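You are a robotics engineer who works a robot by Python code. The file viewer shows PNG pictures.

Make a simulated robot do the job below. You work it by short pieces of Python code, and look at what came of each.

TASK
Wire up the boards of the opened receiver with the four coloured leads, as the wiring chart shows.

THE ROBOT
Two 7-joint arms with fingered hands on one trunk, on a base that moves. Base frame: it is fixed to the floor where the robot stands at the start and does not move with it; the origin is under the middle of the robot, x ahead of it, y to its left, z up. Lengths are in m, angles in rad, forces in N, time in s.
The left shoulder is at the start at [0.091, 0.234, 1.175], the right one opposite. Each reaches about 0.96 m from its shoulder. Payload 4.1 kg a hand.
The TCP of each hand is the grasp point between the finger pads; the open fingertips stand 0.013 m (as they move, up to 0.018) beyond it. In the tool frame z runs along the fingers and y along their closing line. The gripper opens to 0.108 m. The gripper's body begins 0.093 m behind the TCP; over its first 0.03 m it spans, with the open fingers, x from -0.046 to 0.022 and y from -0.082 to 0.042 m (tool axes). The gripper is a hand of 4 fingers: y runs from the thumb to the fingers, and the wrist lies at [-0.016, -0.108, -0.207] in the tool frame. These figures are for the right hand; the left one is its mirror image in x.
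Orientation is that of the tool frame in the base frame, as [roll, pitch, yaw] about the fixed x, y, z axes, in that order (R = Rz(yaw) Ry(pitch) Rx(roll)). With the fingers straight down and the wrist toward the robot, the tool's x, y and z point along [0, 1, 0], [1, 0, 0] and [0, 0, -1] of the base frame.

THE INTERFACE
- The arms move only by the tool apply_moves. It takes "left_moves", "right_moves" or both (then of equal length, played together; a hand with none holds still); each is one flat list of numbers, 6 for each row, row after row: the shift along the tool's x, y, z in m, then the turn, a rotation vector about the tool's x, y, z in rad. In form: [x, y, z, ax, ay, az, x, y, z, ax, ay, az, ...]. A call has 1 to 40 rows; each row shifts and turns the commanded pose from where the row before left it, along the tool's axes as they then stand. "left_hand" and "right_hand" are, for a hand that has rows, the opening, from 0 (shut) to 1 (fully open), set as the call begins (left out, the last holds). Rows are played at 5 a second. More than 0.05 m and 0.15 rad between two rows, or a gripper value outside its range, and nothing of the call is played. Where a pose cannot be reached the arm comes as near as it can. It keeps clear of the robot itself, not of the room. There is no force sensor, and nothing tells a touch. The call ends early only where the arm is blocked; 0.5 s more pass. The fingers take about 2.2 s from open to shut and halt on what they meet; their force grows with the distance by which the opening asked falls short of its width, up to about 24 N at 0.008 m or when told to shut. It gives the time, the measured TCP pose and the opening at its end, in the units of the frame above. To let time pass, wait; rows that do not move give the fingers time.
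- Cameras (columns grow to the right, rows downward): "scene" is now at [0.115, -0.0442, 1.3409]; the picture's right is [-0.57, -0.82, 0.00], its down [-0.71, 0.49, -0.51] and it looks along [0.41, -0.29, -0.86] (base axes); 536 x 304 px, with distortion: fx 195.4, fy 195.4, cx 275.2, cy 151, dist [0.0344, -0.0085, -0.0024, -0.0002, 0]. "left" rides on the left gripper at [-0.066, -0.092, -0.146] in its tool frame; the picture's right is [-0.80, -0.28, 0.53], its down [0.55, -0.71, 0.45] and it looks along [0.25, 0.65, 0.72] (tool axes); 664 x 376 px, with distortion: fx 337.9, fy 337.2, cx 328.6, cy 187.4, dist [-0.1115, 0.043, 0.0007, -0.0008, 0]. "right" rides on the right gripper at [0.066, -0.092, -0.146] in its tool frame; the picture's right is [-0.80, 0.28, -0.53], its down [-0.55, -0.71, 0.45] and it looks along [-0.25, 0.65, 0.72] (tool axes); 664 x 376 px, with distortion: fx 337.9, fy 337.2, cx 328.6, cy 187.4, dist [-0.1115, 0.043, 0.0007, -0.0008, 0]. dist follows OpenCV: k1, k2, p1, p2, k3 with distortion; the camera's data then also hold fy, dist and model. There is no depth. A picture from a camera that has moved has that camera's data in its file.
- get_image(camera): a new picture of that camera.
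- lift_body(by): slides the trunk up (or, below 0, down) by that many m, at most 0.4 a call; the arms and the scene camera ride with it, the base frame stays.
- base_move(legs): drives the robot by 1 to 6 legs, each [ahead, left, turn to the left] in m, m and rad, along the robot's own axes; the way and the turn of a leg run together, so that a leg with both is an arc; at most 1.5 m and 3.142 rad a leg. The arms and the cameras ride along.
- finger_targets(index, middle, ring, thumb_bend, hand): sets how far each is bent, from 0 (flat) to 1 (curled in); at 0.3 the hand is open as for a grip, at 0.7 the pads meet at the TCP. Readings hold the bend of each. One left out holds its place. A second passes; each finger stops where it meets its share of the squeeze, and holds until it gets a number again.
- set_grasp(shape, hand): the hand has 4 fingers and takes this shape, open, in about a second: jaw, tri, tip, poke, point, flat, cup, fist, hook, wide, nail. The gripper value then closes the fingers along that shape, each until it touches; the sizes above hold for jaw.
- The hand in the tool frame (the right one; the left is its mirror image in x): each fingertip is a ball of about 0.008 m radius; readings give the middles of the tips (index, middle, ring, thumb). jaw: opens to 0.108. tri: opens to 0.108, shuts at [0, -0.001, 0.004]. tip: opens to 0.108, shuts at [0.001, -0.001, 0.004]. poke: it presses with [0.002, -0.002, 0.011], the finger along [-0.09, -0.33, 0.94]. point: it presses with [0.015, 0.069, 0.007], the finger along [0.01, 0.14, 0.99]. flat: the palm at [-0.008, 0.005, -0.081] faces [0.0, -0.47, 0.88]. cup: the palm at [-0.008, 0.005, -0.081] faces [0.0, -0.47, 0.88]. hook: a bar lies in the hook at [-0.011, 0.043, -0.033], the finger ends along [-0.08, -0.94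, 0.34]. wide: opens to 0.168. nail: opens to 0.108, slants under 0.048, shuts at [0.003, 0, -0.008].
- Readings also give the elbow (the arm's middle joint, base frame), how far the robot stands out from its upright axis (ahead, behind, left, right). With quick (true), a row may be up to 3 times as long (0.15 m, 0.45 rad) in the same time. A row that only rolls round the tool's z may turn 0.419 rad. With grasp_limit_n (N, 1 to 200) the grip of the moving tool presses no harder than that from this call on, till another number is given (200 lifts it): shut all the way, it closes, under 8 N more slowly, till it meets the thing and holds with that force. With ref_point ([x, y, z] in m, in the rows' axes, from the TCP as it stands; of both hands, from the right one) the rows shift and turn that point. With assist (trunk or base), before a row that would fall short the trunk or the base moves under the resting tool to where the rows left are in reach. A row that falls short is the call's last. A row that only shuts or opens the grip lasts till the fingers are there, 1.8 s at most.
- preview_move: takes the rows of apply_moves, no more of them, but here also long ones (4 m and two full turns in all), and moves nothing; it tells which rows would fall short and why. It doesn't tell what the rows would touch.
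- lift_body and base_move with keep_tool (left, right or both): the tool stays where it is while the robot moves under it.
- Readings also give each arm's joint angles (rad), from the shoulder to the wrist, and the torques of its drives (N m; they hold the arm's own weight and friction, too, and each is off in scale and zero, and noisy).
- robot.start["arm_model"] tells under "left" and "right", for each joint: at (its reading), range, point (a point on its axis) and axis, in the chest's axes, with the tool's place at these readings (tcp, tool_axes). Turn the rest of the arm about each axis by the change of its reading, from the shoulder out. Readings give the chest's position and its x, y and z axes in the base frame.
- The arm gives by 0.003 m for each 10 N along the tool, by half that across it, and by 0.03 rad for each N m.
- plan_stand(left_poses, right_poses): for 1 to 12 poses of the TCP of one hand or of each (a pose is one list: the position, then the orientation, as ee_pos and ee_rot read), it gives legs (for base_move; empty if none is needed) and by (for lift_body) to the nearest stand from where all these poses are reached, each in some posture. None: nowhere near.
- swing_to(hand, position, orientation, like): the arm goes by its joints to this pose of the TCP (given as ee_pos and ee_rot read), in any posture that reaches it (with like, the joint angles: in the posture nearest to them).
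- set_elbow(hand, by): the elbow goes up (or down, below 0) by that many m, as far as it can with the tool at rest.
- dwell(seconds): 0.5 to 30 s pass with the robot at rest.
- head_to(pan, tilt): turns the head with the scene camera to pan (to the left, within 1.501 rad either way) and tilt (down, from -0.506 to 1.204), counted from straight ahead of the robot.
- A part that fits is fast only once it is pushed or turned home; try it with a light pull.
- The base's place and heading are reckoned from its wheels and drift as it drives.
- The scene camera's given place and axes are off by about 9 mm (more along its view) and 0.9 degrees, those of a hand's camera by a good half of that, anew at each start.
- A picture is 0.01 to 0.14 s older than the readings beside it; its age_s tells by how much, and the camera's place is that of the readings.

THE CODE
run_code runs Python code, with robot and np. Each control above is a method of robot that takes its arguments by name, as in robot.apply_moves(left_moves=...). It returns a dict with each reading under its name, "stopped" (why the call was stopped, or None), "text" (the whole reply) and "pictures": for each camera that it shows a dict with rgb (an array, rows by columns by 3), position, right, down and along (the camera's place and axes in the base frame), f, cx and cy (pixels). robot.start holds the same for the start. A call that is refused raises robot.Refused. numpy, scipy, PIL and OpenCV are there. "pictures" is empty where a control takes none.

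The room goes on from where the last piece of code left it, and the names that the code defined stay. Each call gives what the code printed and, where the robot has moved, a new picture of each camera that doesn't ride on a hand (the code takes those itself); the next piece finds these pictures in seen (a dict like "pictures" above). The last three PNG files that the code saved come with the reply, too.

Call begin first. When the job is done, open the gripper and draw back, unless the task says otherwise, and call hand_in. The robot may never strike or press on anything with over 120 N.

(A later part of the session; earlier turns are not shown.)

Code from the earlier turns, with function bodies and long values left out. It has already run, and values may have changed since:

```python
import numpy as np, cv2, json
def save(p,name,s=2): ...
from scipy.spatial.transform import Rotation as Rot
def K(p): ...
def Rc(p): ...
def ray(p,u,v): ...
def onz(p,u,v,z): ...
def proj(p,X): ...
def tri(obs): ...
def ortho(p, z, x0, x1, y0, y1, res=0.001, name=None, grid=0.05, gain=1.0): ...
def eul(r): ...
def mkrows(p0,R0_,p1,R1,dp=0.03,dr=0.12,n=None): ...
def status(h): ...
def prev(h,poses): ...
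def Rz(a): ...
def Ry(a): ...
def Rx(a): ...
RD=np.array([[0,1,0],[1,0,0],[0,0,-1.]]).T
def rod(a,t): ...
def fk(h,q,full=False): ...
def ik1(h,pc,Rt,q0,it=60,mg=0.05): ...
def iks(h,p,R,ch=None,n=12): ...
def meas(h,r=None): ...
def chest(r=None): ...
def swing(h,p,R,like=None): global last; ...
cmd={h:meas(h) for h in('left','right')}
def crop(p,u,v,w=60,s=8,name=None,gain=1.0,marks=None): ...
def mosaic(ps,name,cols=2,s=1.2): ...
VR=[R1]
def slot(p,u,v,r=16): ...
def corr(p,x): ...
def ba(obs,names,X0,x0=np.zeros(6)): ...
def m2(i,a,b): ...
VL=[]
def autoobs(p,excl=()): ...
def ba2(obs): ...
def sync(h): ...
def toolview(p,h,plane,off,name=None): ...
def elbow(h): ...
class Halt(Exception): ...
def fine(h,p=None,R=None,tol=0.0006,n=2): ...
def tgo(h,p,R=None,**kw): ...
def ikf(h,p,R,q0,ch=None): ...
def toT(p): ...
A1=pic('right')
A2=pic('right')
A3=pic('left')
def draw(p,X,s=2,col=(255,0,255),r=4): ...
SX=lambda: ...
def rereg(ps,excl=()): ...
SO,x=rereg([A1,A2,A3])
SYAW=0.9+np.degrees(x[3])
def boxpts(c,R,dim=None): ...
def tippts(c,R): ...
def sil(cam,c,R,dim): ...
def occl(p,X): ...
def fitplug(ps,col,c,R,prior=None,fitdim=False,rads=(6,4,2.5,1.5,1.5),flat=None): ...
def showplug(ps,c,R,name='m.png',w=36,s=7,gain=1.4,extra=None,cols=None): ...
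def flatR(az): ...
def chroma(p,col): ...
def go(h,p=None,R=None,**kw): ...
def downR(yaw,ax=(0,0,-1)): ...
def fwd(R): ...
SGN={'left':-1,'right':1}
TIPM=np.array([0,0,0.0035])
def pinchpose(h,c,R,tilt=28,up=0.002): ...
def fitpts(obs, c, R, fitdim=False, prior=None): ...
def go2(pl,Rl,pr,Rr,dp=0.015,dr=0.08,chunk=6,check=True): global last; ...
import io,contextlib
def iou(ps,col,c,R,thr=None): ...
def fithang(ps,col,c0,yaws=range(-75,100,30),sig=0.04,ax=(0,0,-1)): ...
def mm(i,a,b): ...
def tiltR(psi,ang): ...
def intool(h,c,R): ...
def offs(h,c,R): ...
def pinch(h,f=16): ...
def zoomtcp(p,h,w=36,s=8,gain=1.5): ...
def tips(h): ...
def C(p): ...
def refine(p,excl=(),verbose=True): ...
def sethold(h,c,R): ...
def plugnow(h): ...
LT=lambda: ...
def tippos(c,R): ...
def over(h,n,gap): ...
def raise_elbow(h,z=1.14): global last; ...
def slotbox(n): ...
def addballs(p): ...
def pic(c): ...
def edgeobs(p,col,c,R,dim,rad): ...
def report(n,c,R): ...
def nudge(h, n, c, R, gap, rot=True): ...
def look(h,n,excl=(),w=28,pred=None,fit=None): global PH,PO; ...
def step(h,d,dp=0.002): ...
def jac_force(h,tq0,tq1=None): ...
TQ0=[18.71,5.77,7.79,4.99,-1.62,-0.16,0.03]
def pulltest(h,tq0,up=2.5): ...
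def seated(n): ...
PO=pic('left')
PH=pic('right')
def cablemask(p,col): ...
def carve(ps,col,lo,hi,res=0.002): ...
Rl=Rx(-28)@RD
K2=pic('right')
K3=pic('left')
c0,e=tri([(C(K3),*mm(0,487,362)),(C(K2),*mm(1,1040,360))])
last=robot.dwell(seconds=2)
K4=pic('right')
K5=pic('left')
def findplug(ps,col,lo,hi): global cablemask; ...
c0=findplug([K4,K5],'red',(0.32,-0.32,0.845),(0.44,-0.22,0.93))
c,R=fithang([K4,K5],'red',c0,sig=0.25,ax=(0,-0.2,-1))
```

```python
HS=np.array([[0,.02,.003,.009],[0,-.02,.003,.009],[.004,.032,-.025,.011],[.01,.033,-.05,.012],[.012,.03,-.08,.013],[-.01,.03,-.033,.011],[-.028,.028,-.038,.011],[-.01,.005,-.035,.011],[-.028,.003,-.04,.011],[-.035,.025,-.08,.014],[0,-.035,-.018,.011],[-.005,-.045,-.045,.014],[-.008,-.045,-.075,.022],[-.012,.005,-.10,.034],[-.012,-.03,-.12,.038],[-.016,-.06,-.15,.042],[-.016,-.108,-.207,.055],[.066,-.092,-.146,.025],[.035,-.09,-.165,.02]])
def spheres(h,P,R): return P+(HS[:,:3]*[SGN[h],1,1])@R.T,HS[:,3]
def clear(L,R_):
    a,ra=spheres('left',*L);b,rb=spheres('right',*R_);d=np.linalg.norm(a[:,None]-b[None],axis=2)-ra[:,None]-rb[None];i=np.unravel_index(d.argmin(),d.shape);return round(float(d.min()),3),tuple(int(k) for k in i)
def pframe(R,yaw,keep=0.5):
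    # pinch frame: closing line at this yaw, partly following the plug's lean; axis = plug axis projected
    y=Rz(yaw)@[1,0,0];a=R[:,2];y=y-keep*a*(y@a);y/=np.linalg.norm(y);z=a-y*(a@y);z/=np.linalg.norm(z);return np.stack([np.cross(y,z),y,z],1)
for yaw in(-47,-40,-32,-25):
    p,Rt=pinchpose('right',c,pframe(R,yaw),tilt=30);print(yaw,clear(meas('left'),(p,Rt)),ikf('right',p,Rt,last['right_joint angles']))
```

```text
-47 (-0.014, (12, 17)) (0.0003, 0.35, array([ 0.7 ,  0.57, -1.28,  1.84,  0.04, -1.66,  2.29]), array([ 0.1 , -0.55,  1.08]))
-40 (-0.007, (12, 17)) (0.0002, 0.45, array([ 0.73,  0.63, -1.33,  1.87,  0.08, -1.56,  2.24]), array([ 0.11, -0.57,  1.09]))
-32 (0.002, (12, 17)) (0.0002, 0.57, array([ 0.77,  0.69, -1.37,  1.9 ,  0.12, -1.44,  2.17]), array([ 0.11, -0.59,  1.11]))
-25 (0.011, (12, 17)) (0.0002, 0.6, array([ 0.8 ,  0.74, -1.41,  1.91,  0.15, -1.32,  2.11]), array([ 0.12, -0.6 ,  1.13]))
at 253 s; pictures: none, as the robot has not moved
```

```python
PL=meas('left')[0]
p,Rt=pinchpose('right',c,pframe(R,-38),tilt=30)
for yw,tl,pt in[(12,42,0),(-10,45,0),(-20,45,0),(-20,55,0),(0,55,0),(0,45,20),(-15,45,20),(0,55,20)]:
    Rl=Rz(yw)@Ry(pt)@Rx(-tl)@RD;print(yw,tl,pt,clear((PL,Rl),(p,Rt)),ikf('left',PL,Rl,last['left_joint angles']))
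```

```text
12 42 0 (-0.005, (12, 17)) (0.0001, 0.62, array([ 0.71,  0.55, -1.2 ,  1.9 ,  0.05, -1.01,  2.07]), array([0.1 , 0.22, 1.08]))
-10 45 0 (0.02, (12, 17)) (0.0, 0.71, array([ 0.92,  0.72, -1.41,  1.8 ,  0.28, -0.47,  1.96]), array([0.14, 0.26, 1.16]))
-20 45 0 (0.03, (12, 17)) (0.0001, 0.8, array([ 1.09,  0.74, -1.61,  1.71,  0.37, -0.22,  1.94]), array([0.17, 0.25, 1.21]))
-20 55 0 (0.038, (11, 17)) (0.0001, 0.89, array([ 0.99,  0.73, -1.54,  1.62,  0.27, -0.02,  2.05]), array([0.16, 0.26, 1.18]))
0 55 0 (0.021, (12, 17)) (0.0001, 0.71, array([ 0.66,  0.63, -1.18,  1.8 ,  0.09, -0.52,  2.04]), array([0.09, 0.25, 1.08]))
0 45 20 (0.014, (11, 17)) (0.0001, 0.68, array([ 1.03,  0.71, -1.42,  1.83,  0.72, -0.66,  2.  ]), array([0.17, 0.24, 1.19]))
-15 45 20 (0.024, (11, 17)) (0.0001, 0.7, array([ 1.4 ,  0.7 , -1.86,  1.72,  1.07, -0.22,  1.8 ]), array([0.21, 0.21, 1.3 ]))
0 55 20 (0.019, (11, 17)) (0.0001, 0.7, array([ 0.89,  0.7 , -1.32,  1.82,  0.61, -0.56,  2.06]), array([0.14, 0.26, 1.15]))
at 253 s; pictures: none, as the robot has not moved
```

```python
sync('left');go('left',PL,Rz(-20)@Rx(-48)@RD,dr=0.05)
Rp=pframe(R,-38);p,Rt=pinchpose('right',c,Rp,tilt=30)
sync('right');tgo('right',p-0.04*Rp[:,0]+[0,0,0.005],Rt,dp=0.015,dr=0.08,grip=0.38);last=robot.dwell(seconds=1.5)
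K6=pic('right');K7=pic('left')
c0=findplug([K6,K7],'red',(0.34,-0.30,0.855),(0.42,-0.23,0.92))
c,R=fithang([K6,K7],'red',c0,yaws=(-70,-50,-30),sig=0.25,ax=(0,-0.2,-1));showplug([K6,K7],c,R,w=26,s=8);mosaic([K7,K6],'m2.png')
```

```text
left t=256.1 p [ 0.3759 -0.212   0.9604] err(mm) [ 0.  -0.3 -1.3] rot err [0.002 0.001 0.003] gap 0.0 stopped None
right t=258.9 p [ 0.3565 -0.3031  0.8984] err(mm) [ 0.5  0.4 -1. ] rot err [0.007 0.002 0.003] gap 0.0413 stopped None
carve 772 [ 0.342 -0.27   0.855] [ 0.36  -0.25   0.907]
iou 0.822 [ 0.3503 -0.2597  0.876 ] axis [-0.1789 -0.0924 -0.9795] yaw -73.4
iou 0.820 [ 0.3503 -0.2597  0.876 ] axis [-0.1761 -0.0946 -0.9798] yaw -73.6
iou 0.699 [ 0.3505 -0.26    0.8753] axis [-0.4413 -0.0163 -0.8972] yaw -24.1
at 260 s; pictures: scene, m.png, m2.png
```

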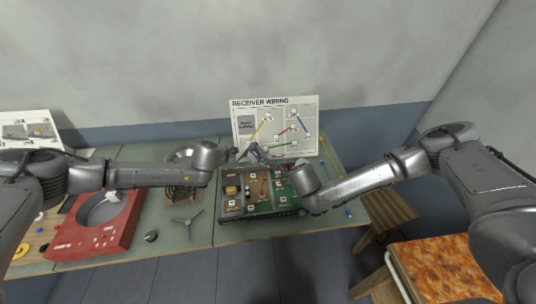

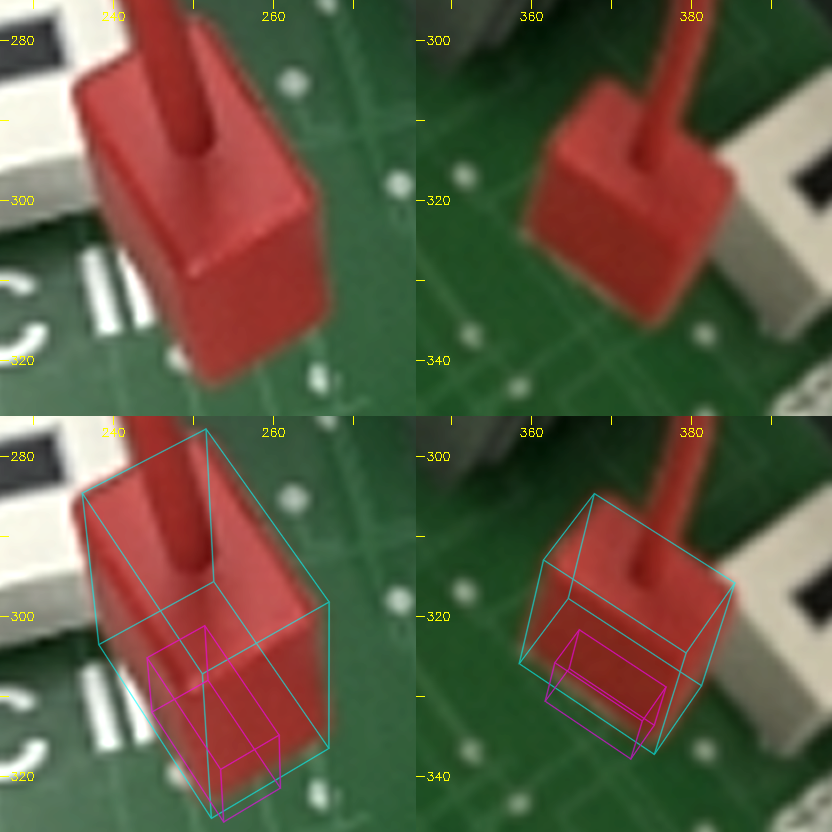

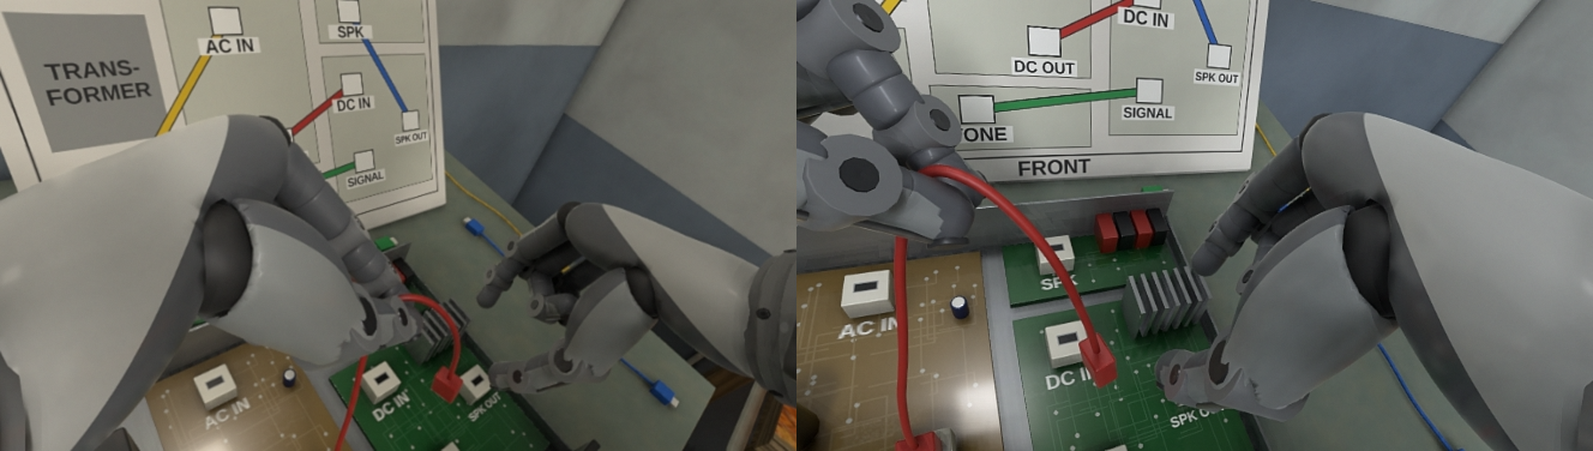

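```python
sync('right');tgo('right',[0.37,-0.345,0.90],Rz(-15)@Rx(30)@RD,dp=0.015,dr=0.08)
Rl=Rz(22)@Rx(-62)@RD;print(ikf('left',PL,Rl,last['left_joint angles']))
sync('left');tgo('left',[0.372,-0.208,0.958],Rl,dr=0.05);print(elbow('left'));last=robot.dwell(seconds=1.5)
K6=pic('right');K7=pic('left');mosaic([K7,K6],'m2.png')
c0=findplug([K6,K7],'red',(0.34,-0.295,0.855),(0.42,-0.22,0.92))
c,R=fithang([K6,K7],'red',c0,yaws=(-60,-40,-20),sig=0.25,ax=(0,-0.2,-1));showplug([K6,K7],c,R,w=26,s=8)
for yaw in(-40,-32,-25,-18):
    p,Rt=pinchpose('right',c,pframe(R,yaw),tilt=30);print(yaw,clear(meas('left'),(p,Rt)))
```

```text
right t=262.1 p [ 0.3689 -0.3446  0.8975] err(mm) [-1.1  0.4 -2.5] rot err [-0.002 -0.003 -0.004] gap 0.0413 stopped None
(0.0001, 0.7, array([ 0.31,  0.31, -0.87,  1.81, -0.3 , -0.76,  2.06]), array([-0.02,  0.16,  0.97]))
left t=266.8 p [ 0.3704 -0.2098  0.9579] err(mm) [-1.6 -1.8 -0.1] rot err [-0.002 -0.003 -0.001] gap 0.0 stopped None
[0.0502 0.2306 1.0367]
carve 496 [ 0.366 -0.271  0.855] [ 0.384 -0.255  0.895]
iou 0.800 [ 0.3749 -0.2623  0.8734] axis [-0.0097 -0.0974 -0.9952] yaw -29.6
iou 0.799 [ 0.3748 -0.2624  0.8731] axis [-0.067  -0.1761 -0.9821] yaw -33.1
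iou 0.774 [ 0.3754 -0.2627  0.873 ] axis [ 0.0516 -0.2465 -0.9678] yaw -48.3
-40 (0.019, (12, 17))
-32 (0.027, (12, 17))
-25 (0.036, (12, 17))
-18 (0.044, (1, 12))
at 268 s; pictures: scene, m2.png, m.png
```

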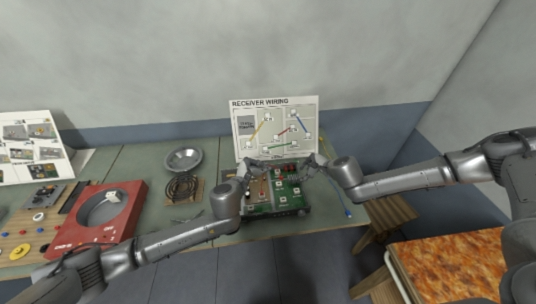

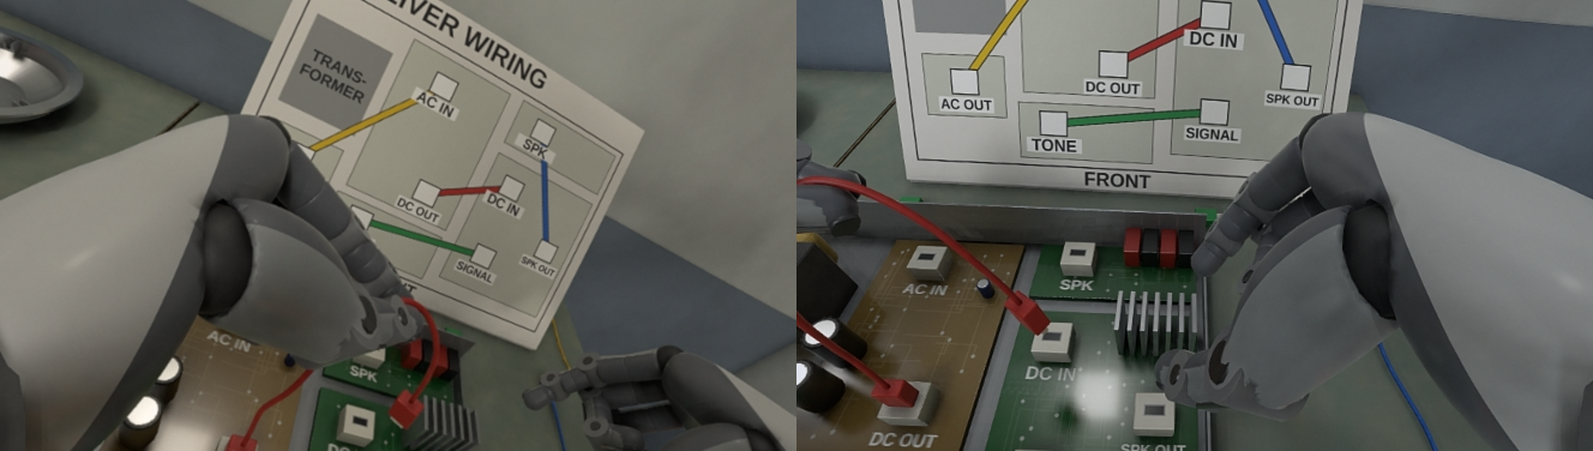

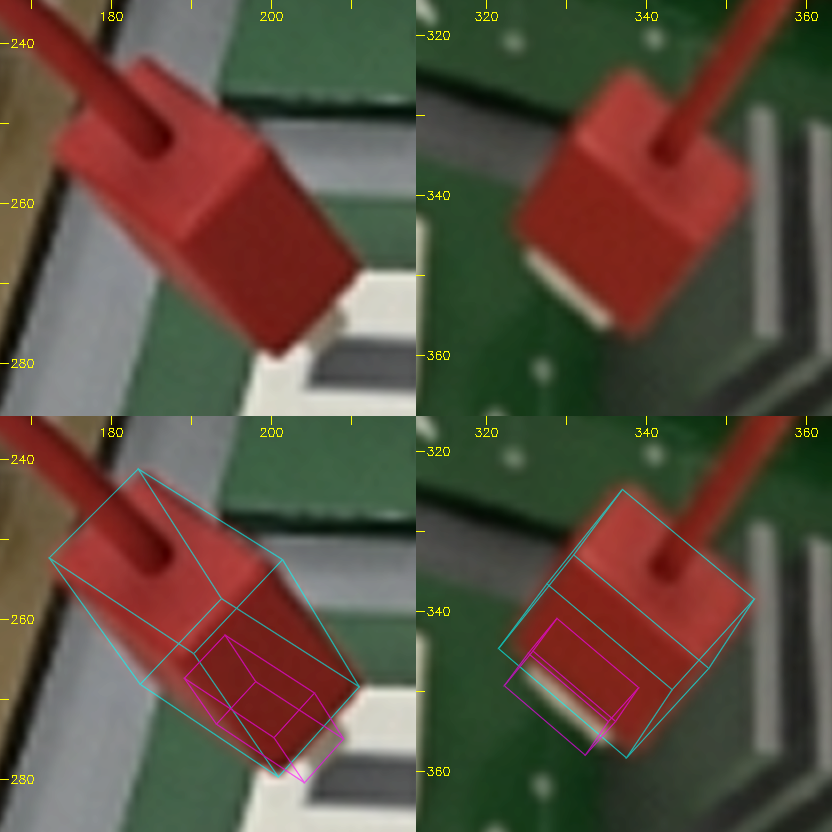

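```python
def approach(h,col,c,R,yaw=None,tilt=30,up=0.0015,sig=0.1):
    global PO,PH
    o='left' if h=='right' else 'right'
    Rp=R if yaw is None else pframe(R,yaw);p,Rt=pinchpose(h,c,Rp,tilt=tilt,up=up)
    sync(h);tgo(h,p-SGN[h]*0.035*Rp[:,0],Rt,dp=0.015,dr=0.08,grip=0.33,quiet=True);sync(h);go(h,p,Rt,dp=0.008)
    globals()['last']=robot.dwell(seconds=0.8)
    PO=pic(o);PH=pic(h);y0=np.degrees(np.arctan2(R[1,1],R[0,1]))
    c2,R2=fithang([PO,PH],col,c,yaws=(y0-10,y0,y0+10),sig=sig,ax=R[:,2]);showplug([PO,PH],c2,R2,w=34,s=6)
    print('pinch middle in plug frame mm',offs(h,c2,R2),'in pinch frame',offs(h,c2,Rp));return c2,R2,Rp
R=downR(-32,(-0.05,-0.15,-0.98))
c2,R2,Rp=approach('right','red',c,R,yaw=-30)
```

```text
right t=271.1 p [ 0.3762 -0.262   0.8775] err(mm) [ 1.9  1.2 -0.6] rot err [-0.002  0.008  0.003] gap 0.0357 stopped None
iou 0.798 [ 0.3757 -0.2602  0.8744] axis [ 0.0035 -0.1307 -0.9914] yaw -23.7
iou 0.796 [ 0.3772 -0.2614  0.8715] axis [-0.0549 -0.1946 -0.9793] yaw -34.3
iou 0.796 [ 0.3772 -0.2614  0.8714] axis [-0.0545 -0.1941 -0.9795] yaw -34.4
pinch middle in plug frame mm [-0.4001  0.3013  0.9146] in pinch frame [-0.3269  0.388   0.911 ]
at 272 s; pictures: scene, m.png
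```

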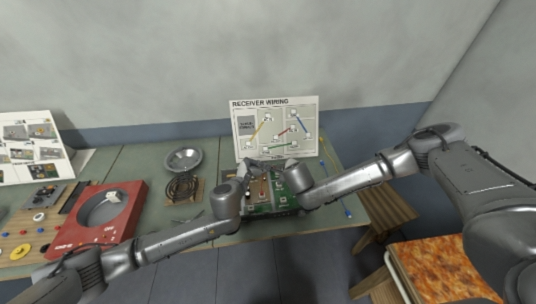

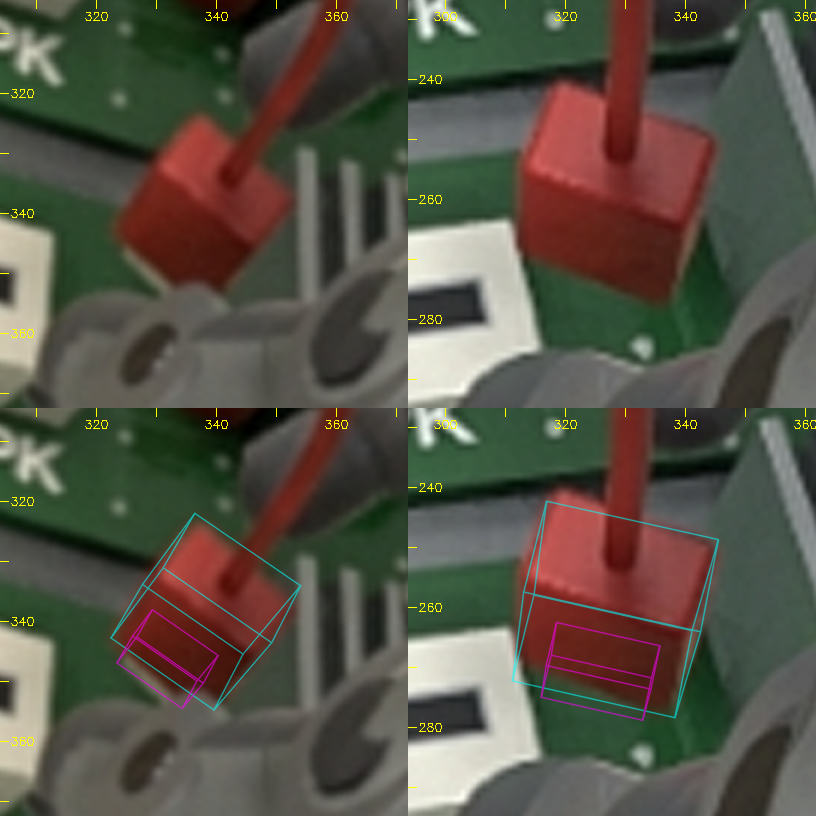

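```python
def pinch(h,fs=(8,12,16)):
    global last
    go(h,grip=0.13,grasp_limit_n=4,quiet=True);tips(h)
    go(h,grip=0.0,grasp_limit_n=4,quiet=True);last=robot.dwell(seconds=0.6);tips(h)
    for f in fs:
        go(h,grip=0.0,grasp_limit_n=f,quiet=True);last=robot.dwell(seconds=0.5);print(f,end=' ');tips(h)
        t=np.array(last[h+'_fingertips'])
        if np.linalg.norm(t[0]-t[3])<0.019:break
step('right',[0,0,1])
pinch('right')
PO=pic('left');PH=pic('right');mosaic([zoomtcp(PO,'right',30,7),zoomtcp(PH,'right',30,7)],'m.png',2,1)
```

```text
right t=272.6 p [ 0.3748 -0.2642  0.878 ] err(mm) [ 0.5 -1.  -1.1] rot err [-0.001  0.006  0.003] gap 0.0357 stopped None
   tq [14.86, 11.24, 11.73, 4.59, -1.41, -0.52, -0.04] [0.0, 0.0249, 0.0047] [-0.0016, -0.0258, 0.0032]
right tips [0.0002 0.0109 0.0044] [-0.0001 -0.0138  0.0016] dist 0.0249 gap 0.0154
right tips [0.0013 0.0108 0.0036] [ 0.0007 -0.0133  0.0026] dist 0.0241 gap 0.0129
8 right tips [0.0008 0.0096 0.0027] [ 0.0005 -0.0121  0.0014] dist 0.0217 gap 0.0121
12 right tips [0.001  0.0088 0.0031] [ 0.0005 -0.0121  0.0014] dist 0.0210 gap 0.0116
16 right tips [0.0015 0.0091 0.002 ] [ 0.0014 -0.0109  0.0024] dist 0.0200 gap 0.0092
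at 279 s; pictures: scene, m.png
```

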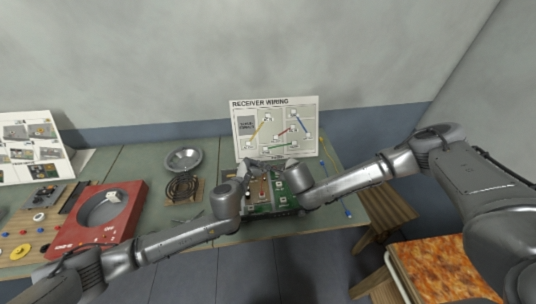

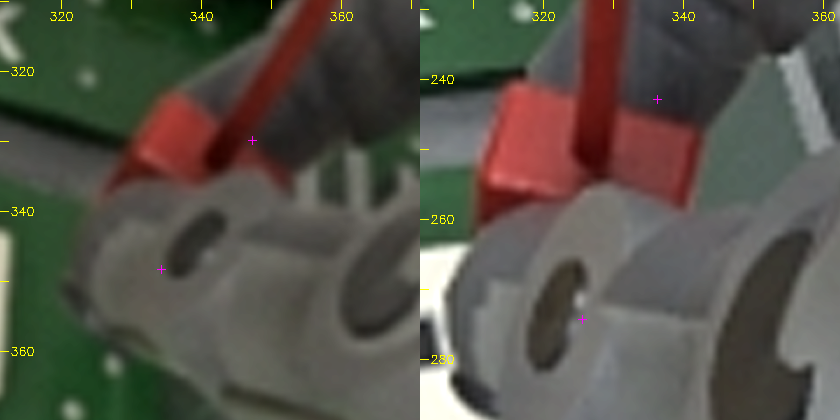

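```python
sync('left');sync('right');P,Rh=cmd['left']
go('left',grip=0.33,quiet=True);go('left',grip=0.33,quiet=True);go('left',P-0.05*Rh[:,2]+[0,0,0.01],Rh,dp=0.012)
raise_elbow('left');sync('left')
tgo('left',[0.36,-0.135,0.90],Rz(-10)@Rx(-52)@RD)
tgo('right',[0.39,-0.26,0.87],Rx(30)@RD,dp=0.01,dr=0.06)
def topz(ps,x0,x1,y0,y1,zs=np.arange(0.80,0.85,0.002)):
    sc=[]
    for z in zs:
        g=[ortho(C(p),z,x0,x1,y0,y1,0.0005,grid=0).astype(float).mean(2) for p in ps];g=[(a-a.mean())/a.std() for a in g]
        sc.append(np.mean([(a*b).mean() for i,a in enumerate(g) for b in g[i+1:]]))
    print(zs[np.argmax(sc)],np.round(sc,2))
topz([A1,A2,A3],0.39,0.425,-0.345,-0.29);topz([VR[4],VL[2],VL[0]],0.39,0.425,-0.345,-0.29)
mosaic([ortho(C(p),0.825,0.36,0.50,-0.37,-0.24,0.0004,grid=0.02) for p in(VR[4],VL[2],VL[0])],'m2.png',3,1)
PO=pic('left');PH=pic('right');refine(PO,['DCOUT']);refine(PH,['DCOUT'])
P,Rh=meas('right');c=P+Rh@TIPM+[0,0,-0.003];R=Rh@Ry(-30)
c,R=fitplug([PO,PH],'red',c,R,rads=(4,3,2,2,1.5,1.5),prior=lambda c_,R_,R0=R:Rot.from_matrix(R_@R0.T).as_rotvec()/0.05);print(offs('right',c,R))
showplug([PO,PH],c,R,w=28,s=8)
```

```text
left t=282.6 p [ 0.3539 -0.1654  0.9915] err(mm) [ 0.7  2.1 -0.2] rot err [0. 0. 0.] gap 0.0365 stopped None
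elbow left [0.1076 0.2911 1.1421] [0.815, 0.791, -1.524, 1.974, -0.473, -0.925, 2.969]
left t=285.2 p [ 0.3598 -0.1358  0.9003] err(mm) [-0.2 -0.8  0.3] rot err [-0.001  0.007  0.   ] gap 0.0365 stopped None
right t=288.2 p [ 0.3905 -0.2578  0.8716] err(mm) [0.5 2.2 1.6] rot err [ 0.001 -0.001 -0.002] gap 0.0101 stopped None
0.8300000000000001 [ 0.28  0.22  0.11  0.09  0.14  0.28  0.28  0.09 -0.08 -0.1   0.01 -0.06
 -0.14  0.07  0.46  0.64  0.34  0.08  0.02  0.09  0.04  0.12  0.3   0.35
  0.19]
0.8320000000000001 [ 0.07  0.07  0.05  0.   -0.05 -0.11 -0.14 -0.15 -0.14 -0.08  0.    0.09
  0.19  0.27  0.34  0.39  0.4   0.37  0.28  0.18  0.1   0.04  0.03  0.06
  0.13]
left ['SIGNAL', 'DCIN', 'SPK', 'SPKOUT'] before 0.98 after [0.2 0.1 0.1 0.1] dx [ 0.2 -0.2  2.8  0.7  0.1 -0.3]
right ['ACIN'] before 1.24 after [0.] dx [ 0.5  0.3  0.1 -1.3  2.3 -0.5]
fit n [44, 20] med res px 0.37 c [ 0.3907 -0.2548  0.8651] axis [-0.0433  0.0039 -0.9991] width [-0.0436  0.999   0.0058]
[-0.3852 -1.2997 -4.7755]
at 288 s; pictures: scene, m2.png, m.png
```

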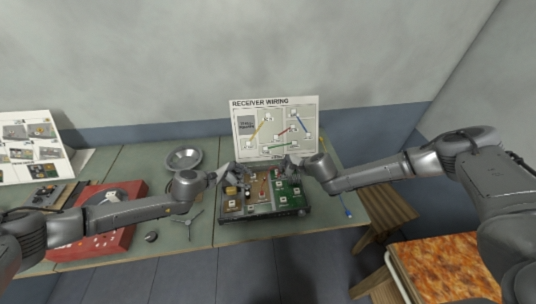

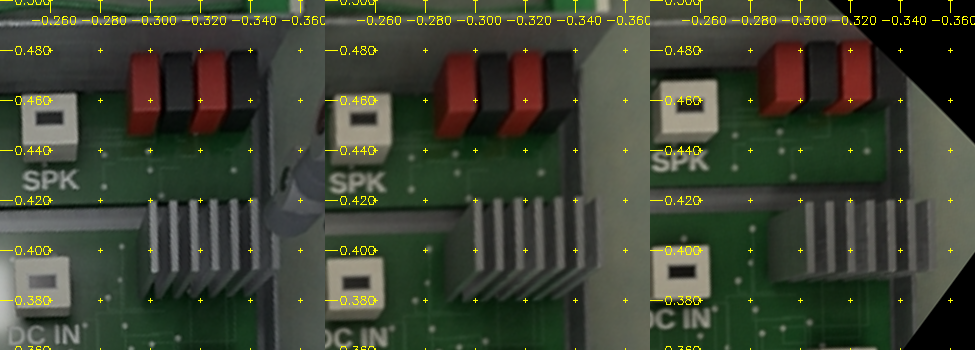

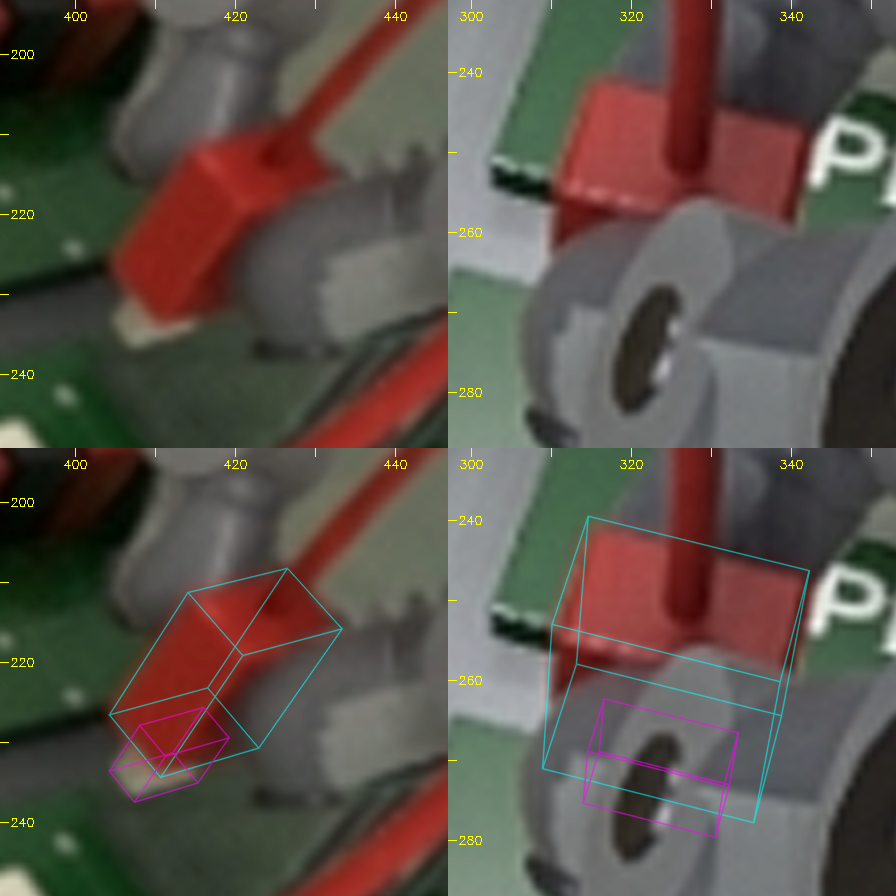

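```python
sethold('right',c,R);sync('right')
p,Rt=over('right','DCIN',0.015);go('right',p,Rt,dp=0.008)
p,Rt=over('right','DCIN',0.004);go('right',p,Rt,dp=0.005)
sync('left');tgo('left',[0.375,-0.135,0.875],Rz(-10)@Rx(-55)@RD,dp=0.015)
c,R=look('right','DCIN',excl=['DCOUT'],fit='red');mosaic([PO,PH],'m2.png')
```

```text
right t=289.5 p [ 0.3919 -0.2613  0.8469] err(mm) [-0.9 -1.1  0.3] rot err [-0.005 -0.006  0.002] gap 0.0094 stopped None
right t=290.6 p [ 0.3926 -0.2605  0.8357] err(mm) [-0.2 -0.2  0.1] rot err [-0.001 -0.004  0.003] gap 0.009 stopped None
left t=291.6 p [ 0.3755 -0.1362  0.8779] err(mm) [ 0.5 -1.2  2.9] rot err [ 0.001 -0.001 -0.003] gap 0.0365 stopped None
left ['SIGNAL', 'SPK', 'SPKOUT'] before 0.90 after [0.1 0.2 0. ] dx [-0.1  0.2  1.8 -0.2 -0.4  2.2]
right ['ACIN'] before 0.56 after [0.] dx [ 0.1  0.3  0.  -1.   0.3 -0.4]
fit n [39, 21] med res px 0.26 c [ 0.3935 -0.2576  0.8294] axis [ 0.0115 -0.0069 -0.9999] width [-0.003   1.     -0.0069]
tip-slot mm [ 0.3 -0.5  4.3] rot deg [-0.4 -0.7 -0.6]
at 292 s; pictures: scene, m.png, m2.png
```

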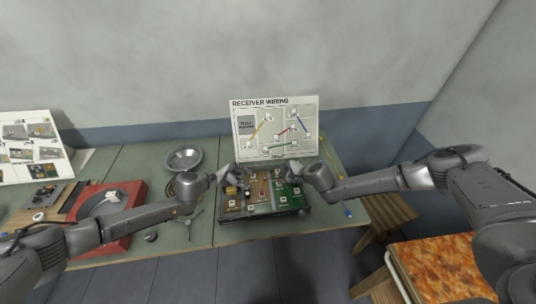

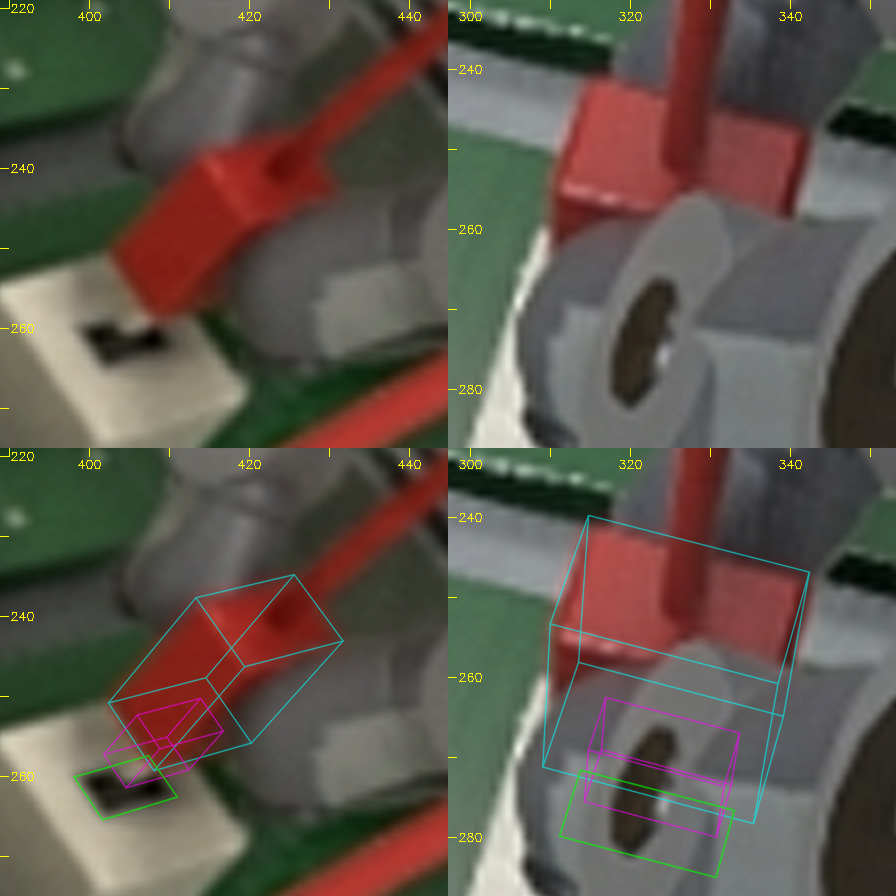

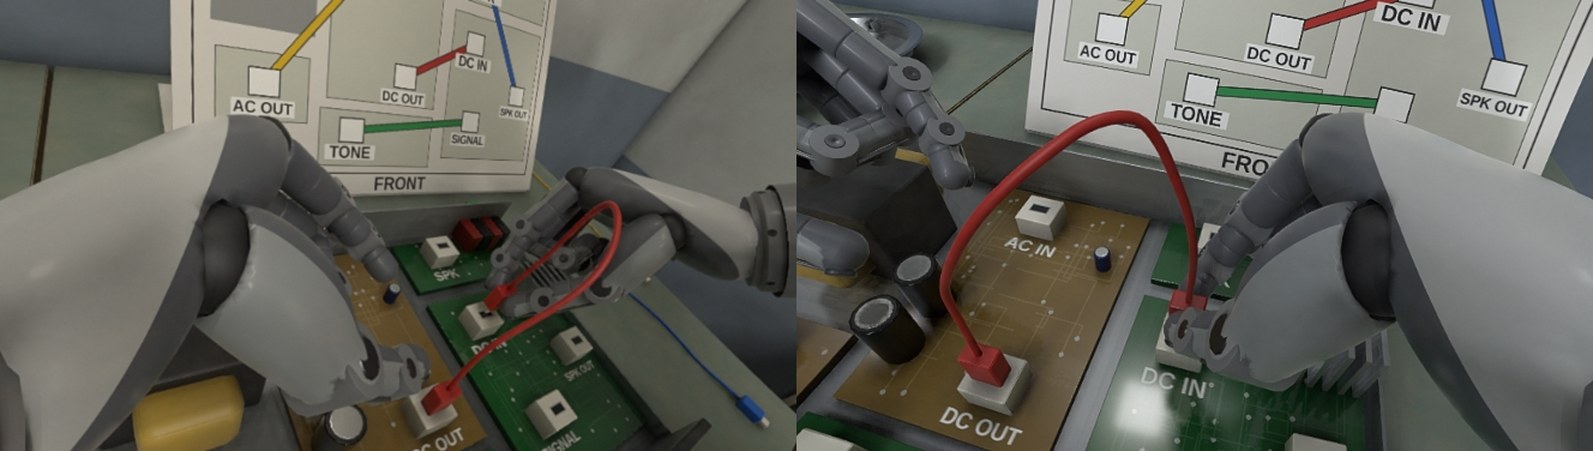

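```python
def settle(h,n,col,excl=(),gap=0.0012,tol=0.00045,tries=3,c=None,R=None):
    for k in range(tries):
        sethold(h,c,R);nudge(h,n,c,R,gap,rot=Rot.from_matrix(R@downR(SYAW).T).magnitude()>0.04)
        with contextlib.redirect_stdout(io.StringIO()): c,R=look(h,n,excl=excl,fit=col)
        report(n,c,R)
        if np.abs((tippos(c,R)-SO[n])[:2]).max()<tol:break
    sethold(h,c,R);return c,R
def press(h,n,fmax=16,nmax=16):
    global TQ0
    TQ0=list(last[h+'_joint torques']);d0=(tippos(*plugnow(h))-SO[n])[2]
    for k in range(nmax):
        go(h,cmd[h][0]-[0,0,0.0015],quiet=True);F=jac_force(h,TQ0);d=(tippos(*plugnow(h))-SO[n])*1000
        lag=(meas(h)[0][2]-cmd[h][0][2])*1000
        print('tip',np.round(d,1),'lag %.1f'%lag,'F',np.round(F,1))
        if F[2]>fmax:break
c,R=settle('right','DCIN','red',['DCOUT'],c=c,R=R)
press('right','DCIN')
c,R=look('right','DCIN',excl=['DCOUT'],fit='red')
```

```text
right t=292.3 p [ 0.3928 -0.2593  0.8327] err(mm) [0.2 0.5 0.2] rot err [-0.001 -0.003  0.003] gap 0.0095 stopped None
tip-slot mm [-0.1  1.5  1.1] rot deg [-0.1 -0.1 -0.7]
right t=293.0 p [ 0.3924 -0.2599  0.8314] err(mm) [-0.2  1.4 -1.2] rot err [-0.001 -0.003  0.003] gap 0.0096 stopped None
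tip-slot mm [-0.1 -0.4  1.3] rot deg [-0.5 -0.7 -0.9]
tip [-0.2 -1.2  1.3] lag 0.3 F [-0.9 -1.   2.2]
tip [-0.8 -1.4  0.8] lag 1.3 F [-1.2 -1.7  3.7]
tip [ 0.9 -2.  -1.6] lag 0.4 F [-0.9 -0.6  3.6]
tip [ 0.5 -1.6 -1.1] lag 2.4 F [-0.  -0.2  4.8]
tip [ 0.4 -1.6 -1.6] lag 3.4 F [-1.1 -1.3  7.6]
tip [ 1.1 -2.  -2.2] lag 4.3 F [-1.2 -1.6  9.2]
tip [ 0.2 -2.  -3.8] lag 4.2 F [-1.5 -1.5 10.1]
tip [ 0.1 -1.7 -3.2] lag 6.3 F [0.8 0.6 9.4]
tip [ 1.5 -0.6 -6.5] lag 4.5 F [-0.9 -1.2  9.3]
tip [-0.1 -0.8 -7.5] lag 5.0 F [0.3 0.7 9.9]
tip [ 0.1 -0.7 -7.8] lag 6.2 F [ 2.   3.7 10.1]
tip [ 2.3 -1.5 -8.8] lag 6.7 F [ 1.6  3.8 12.8]
tip [ 2.5 -1.4 -9.2] lag 7.8 F [ 0.1  1.4 15.8]
tip [ 1.  -1.2 -9.7] lag 8.8 F [ 0.3  1.3 19.1]
left ['SIGNAL', 'SPK', 'SPKOUT'] before 0.90 after [0.1 0.2 0.1] dx [ 0.3 -0.1  2.4  0.6  0.6  0.8]
right ['ACIN'] before 0.80 after [0.] dx [ 0.4  0.   0.1 -0.2  1.4  0. ]
fit n [38, 22] med res px 0.26 c [ 0.3939 -0.2579  0.8181] axis [ 0.0213 -0.0548 -0.9983] width [-0.0044  0.9985 -0.0549]
tip-slot mm [ 0.8 -1.5 -7. ] rot deg [-3.1 -1.2 -0.5]
at 303 s; pictures: scene, m.png
```

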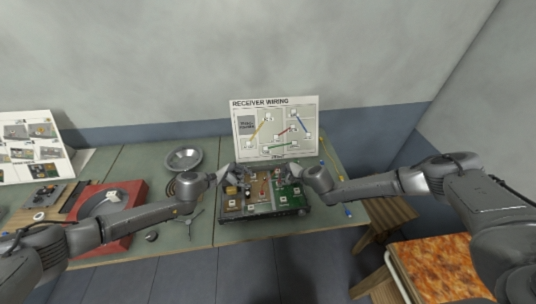

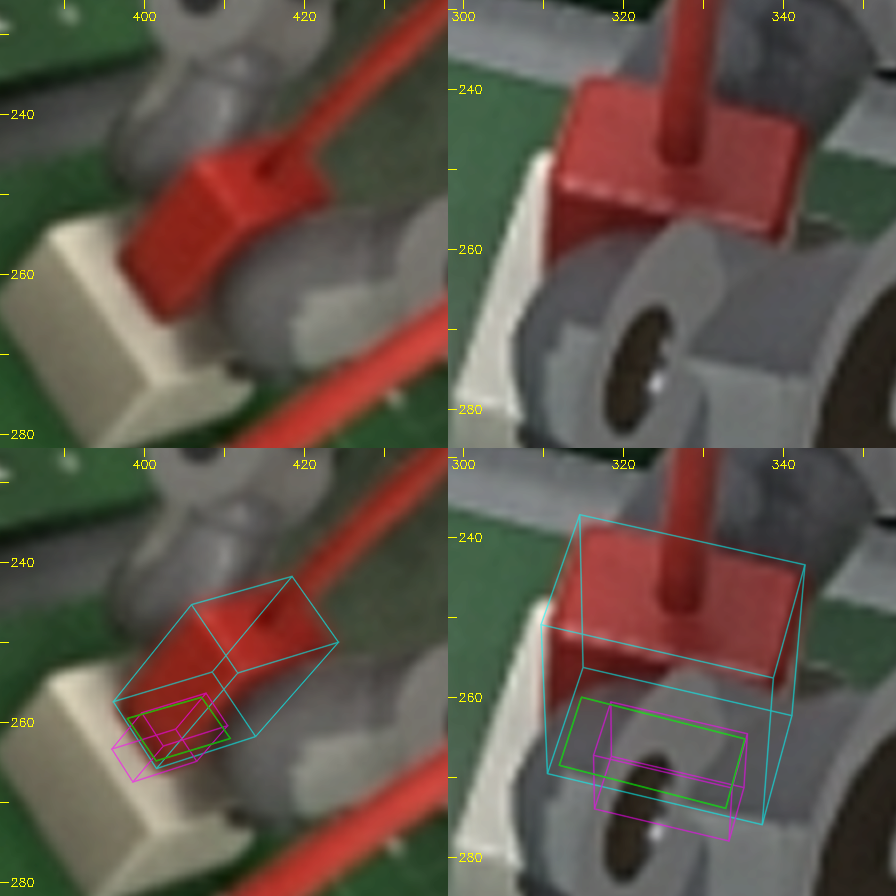

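```python
def pulltest(h,tq0,up=3.0):
    z0=meas(h)[0][2];e=(z0-cmd[h][0][2])*1000
    def st(d,dp=0.003):
        go(h,cmd[h][0]+[0,0,d/1000],dp=dp,quiet=True);print('   F',np.round(jac_force(h,tq0),1),'rise mm %.1f'%((meas(h)[0][2]-z0)*1000))
    st(e-0.5);st(up+0.5);st(-up-8);st(7)
def release(h,n,excl=(),back=(0.025,0.02)):
    global PO,PH
    o='left' if h=='right' else 'right'
    go(h,grip=0.25,quiet=True);go(h,grip=0.25,quiet=True)
    PO=pic(o);PH=pic(h);refine(PO,[n,*excl]);refine(PH,[n,*excl]);showplug([PO,PH],*seated(n),w=32,s=7)
pulltest('right',TQ0,up=4)
release('right','DCIN',['DCOUT'])
sync('right');P,Rh=cmd['right'];go('right',P+[0,-0.012,0.022],Rh,dp=0.008);go('right',P+[0,-0.06,0.06],Rh,dp=0.015)
mosaic([pic('left'),pic('right')],'m2.png')
```

```text
F [ 0.4 -1.   5.6] rise mm 1.3
   F [ 0.8 -2.4 -3.6] rise mm 1.7
   F [-0.   1.4 16. ] rise mm -0.2
   F [-1.1 -2.7  6.4] rise mm -0.6
left ['SIGNAL', 'SPK', 'SPKOUT'] before 1.92 after [0.2 0.2 0.1] dx [ 1.1 -0.6  1.9  2.8  2.5 -0.4]
right ['ACIN'] before 1.22 after [0.] dx [ 0.4  0.4  0.2 -1.4  1.7 -0.4]
right t=311.0 p [ 0.3939 -0.2717  0.8399] err(mm) [ 1.1  1.2 -2.3] rot err [ 0.006  0.002 -0.   ] gap 0.0292 stopped None
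right t=312.4 p [ 0.3927 -0.3226  0.8775] err(mm) [-0.1 -1.7 -2.7] rot err [ 0.006  0.002 -0.   ] gap 0.0292 stopped None
at 312 s; pictures: scene, m.png, m2.png
```

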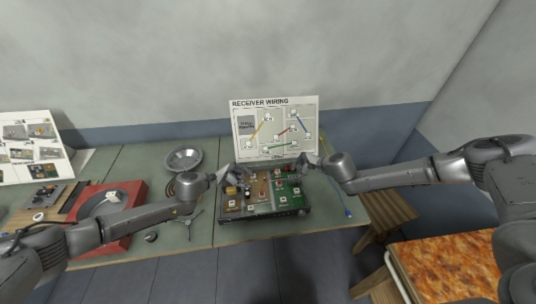

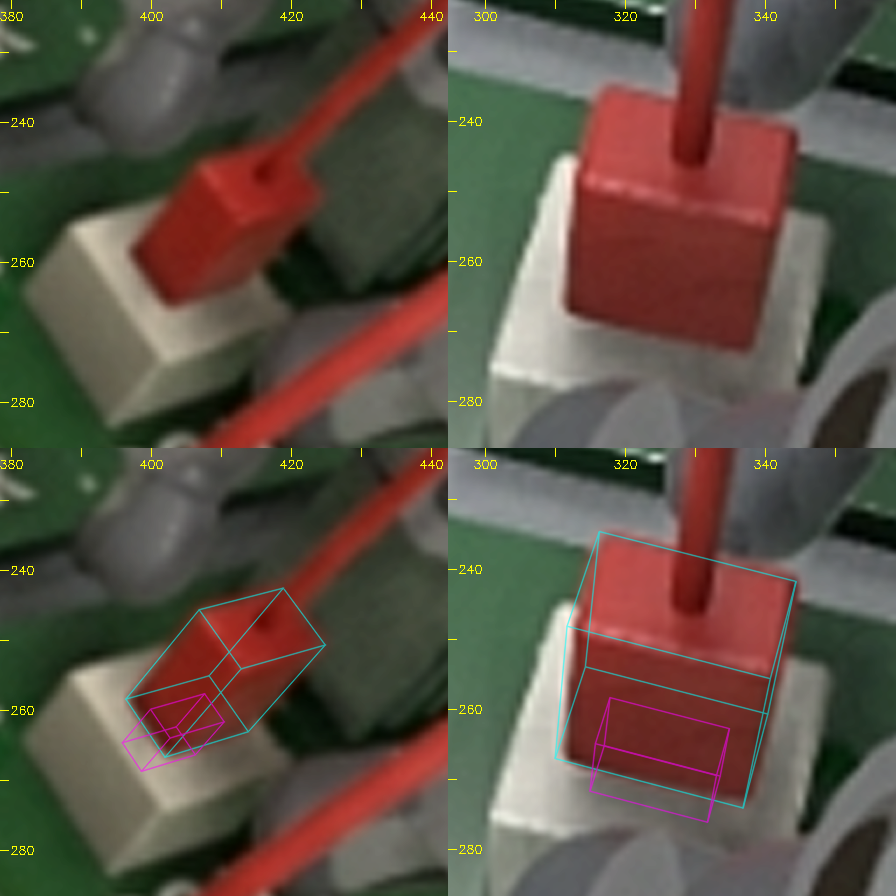

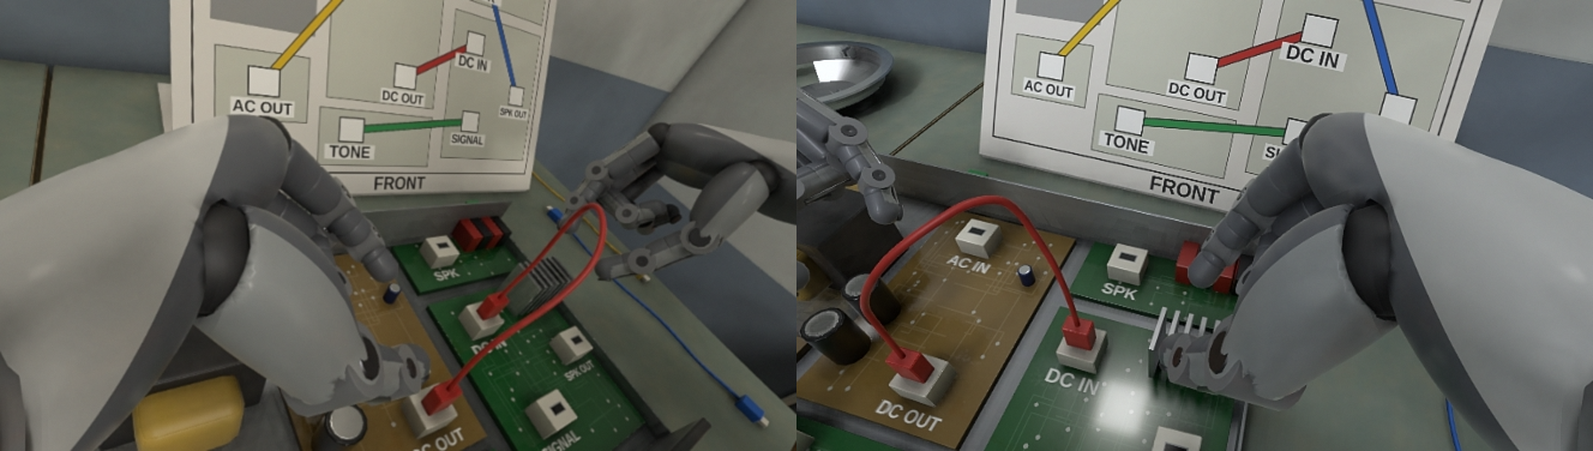

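```python
DONE=['DCOUT','DCIN']
sync('left');tgo('left',[0.35,-0.08,0.95],Rx(-35)@RD);tgo('left',[0.35,-0.02,1.0],Rx(-28)@RD);raise_elbow('left')
sync('right');tgo('right',[0.44,-0.41,0.92],Ry(10)@RD);H1=pic('right');refine(H1,DONE)
tgo('right',[0.48,-0.41,0.90],Rz(35)@Ry(5)@Rx(15)@RD);H2=pic('right');refine(H2,DONE);print(elbow('right'),last['right_joint angles'])
mosaic([H1,H2],'m.png',1,2)
```

```text
left t=313.7 p [ 0.348  -0.0812  0.9479] err(mm) [-2.  -1.2 -2.1] rot err [-0.007 -0.003  0.003] gap 0.0365 stopped None
left t=314.8 p [ 0.3475 -0.0206  0.9997] err(mm) [-2.5 -0.6 -0.3] rot err [-0.002 -0.002  0.001] gap 0.0365 stopped None
right t=316.4 p [ 0.4392 -0.4103  0.9191] err(mm) [-0.8 -0.3 -0.9] rot err [ 0.004 -0.002 -0.008] gap 0.0292 stopped None
right ['SPK', 'SPKOUT'] before 2.15 after [0.2 0.2] dx [-2.4 -0.3  0.9 -0.6 -0.2  3.2]
right t=318.7 p [ 0.4798 -0.4102  0.9008] err(mm) [-0.2 -0.2  0.8] rot err [ 0.007  0.002 -0.006] gap 0.0292 stopped None
right ['ACIN', 'SPK', 'SPKOUT'] before 0.86 after [0.1 0.2 0.1] dx [-0.9  0.1  1.2 -3.5 -0.1  1.2]
[ 0.2043 -0.5566  1.3527] [1.56, 0.784, -2.541, 1.309, 0.784, 0.403, 1.468]
at 319 s; pictures: scene, m.png
```

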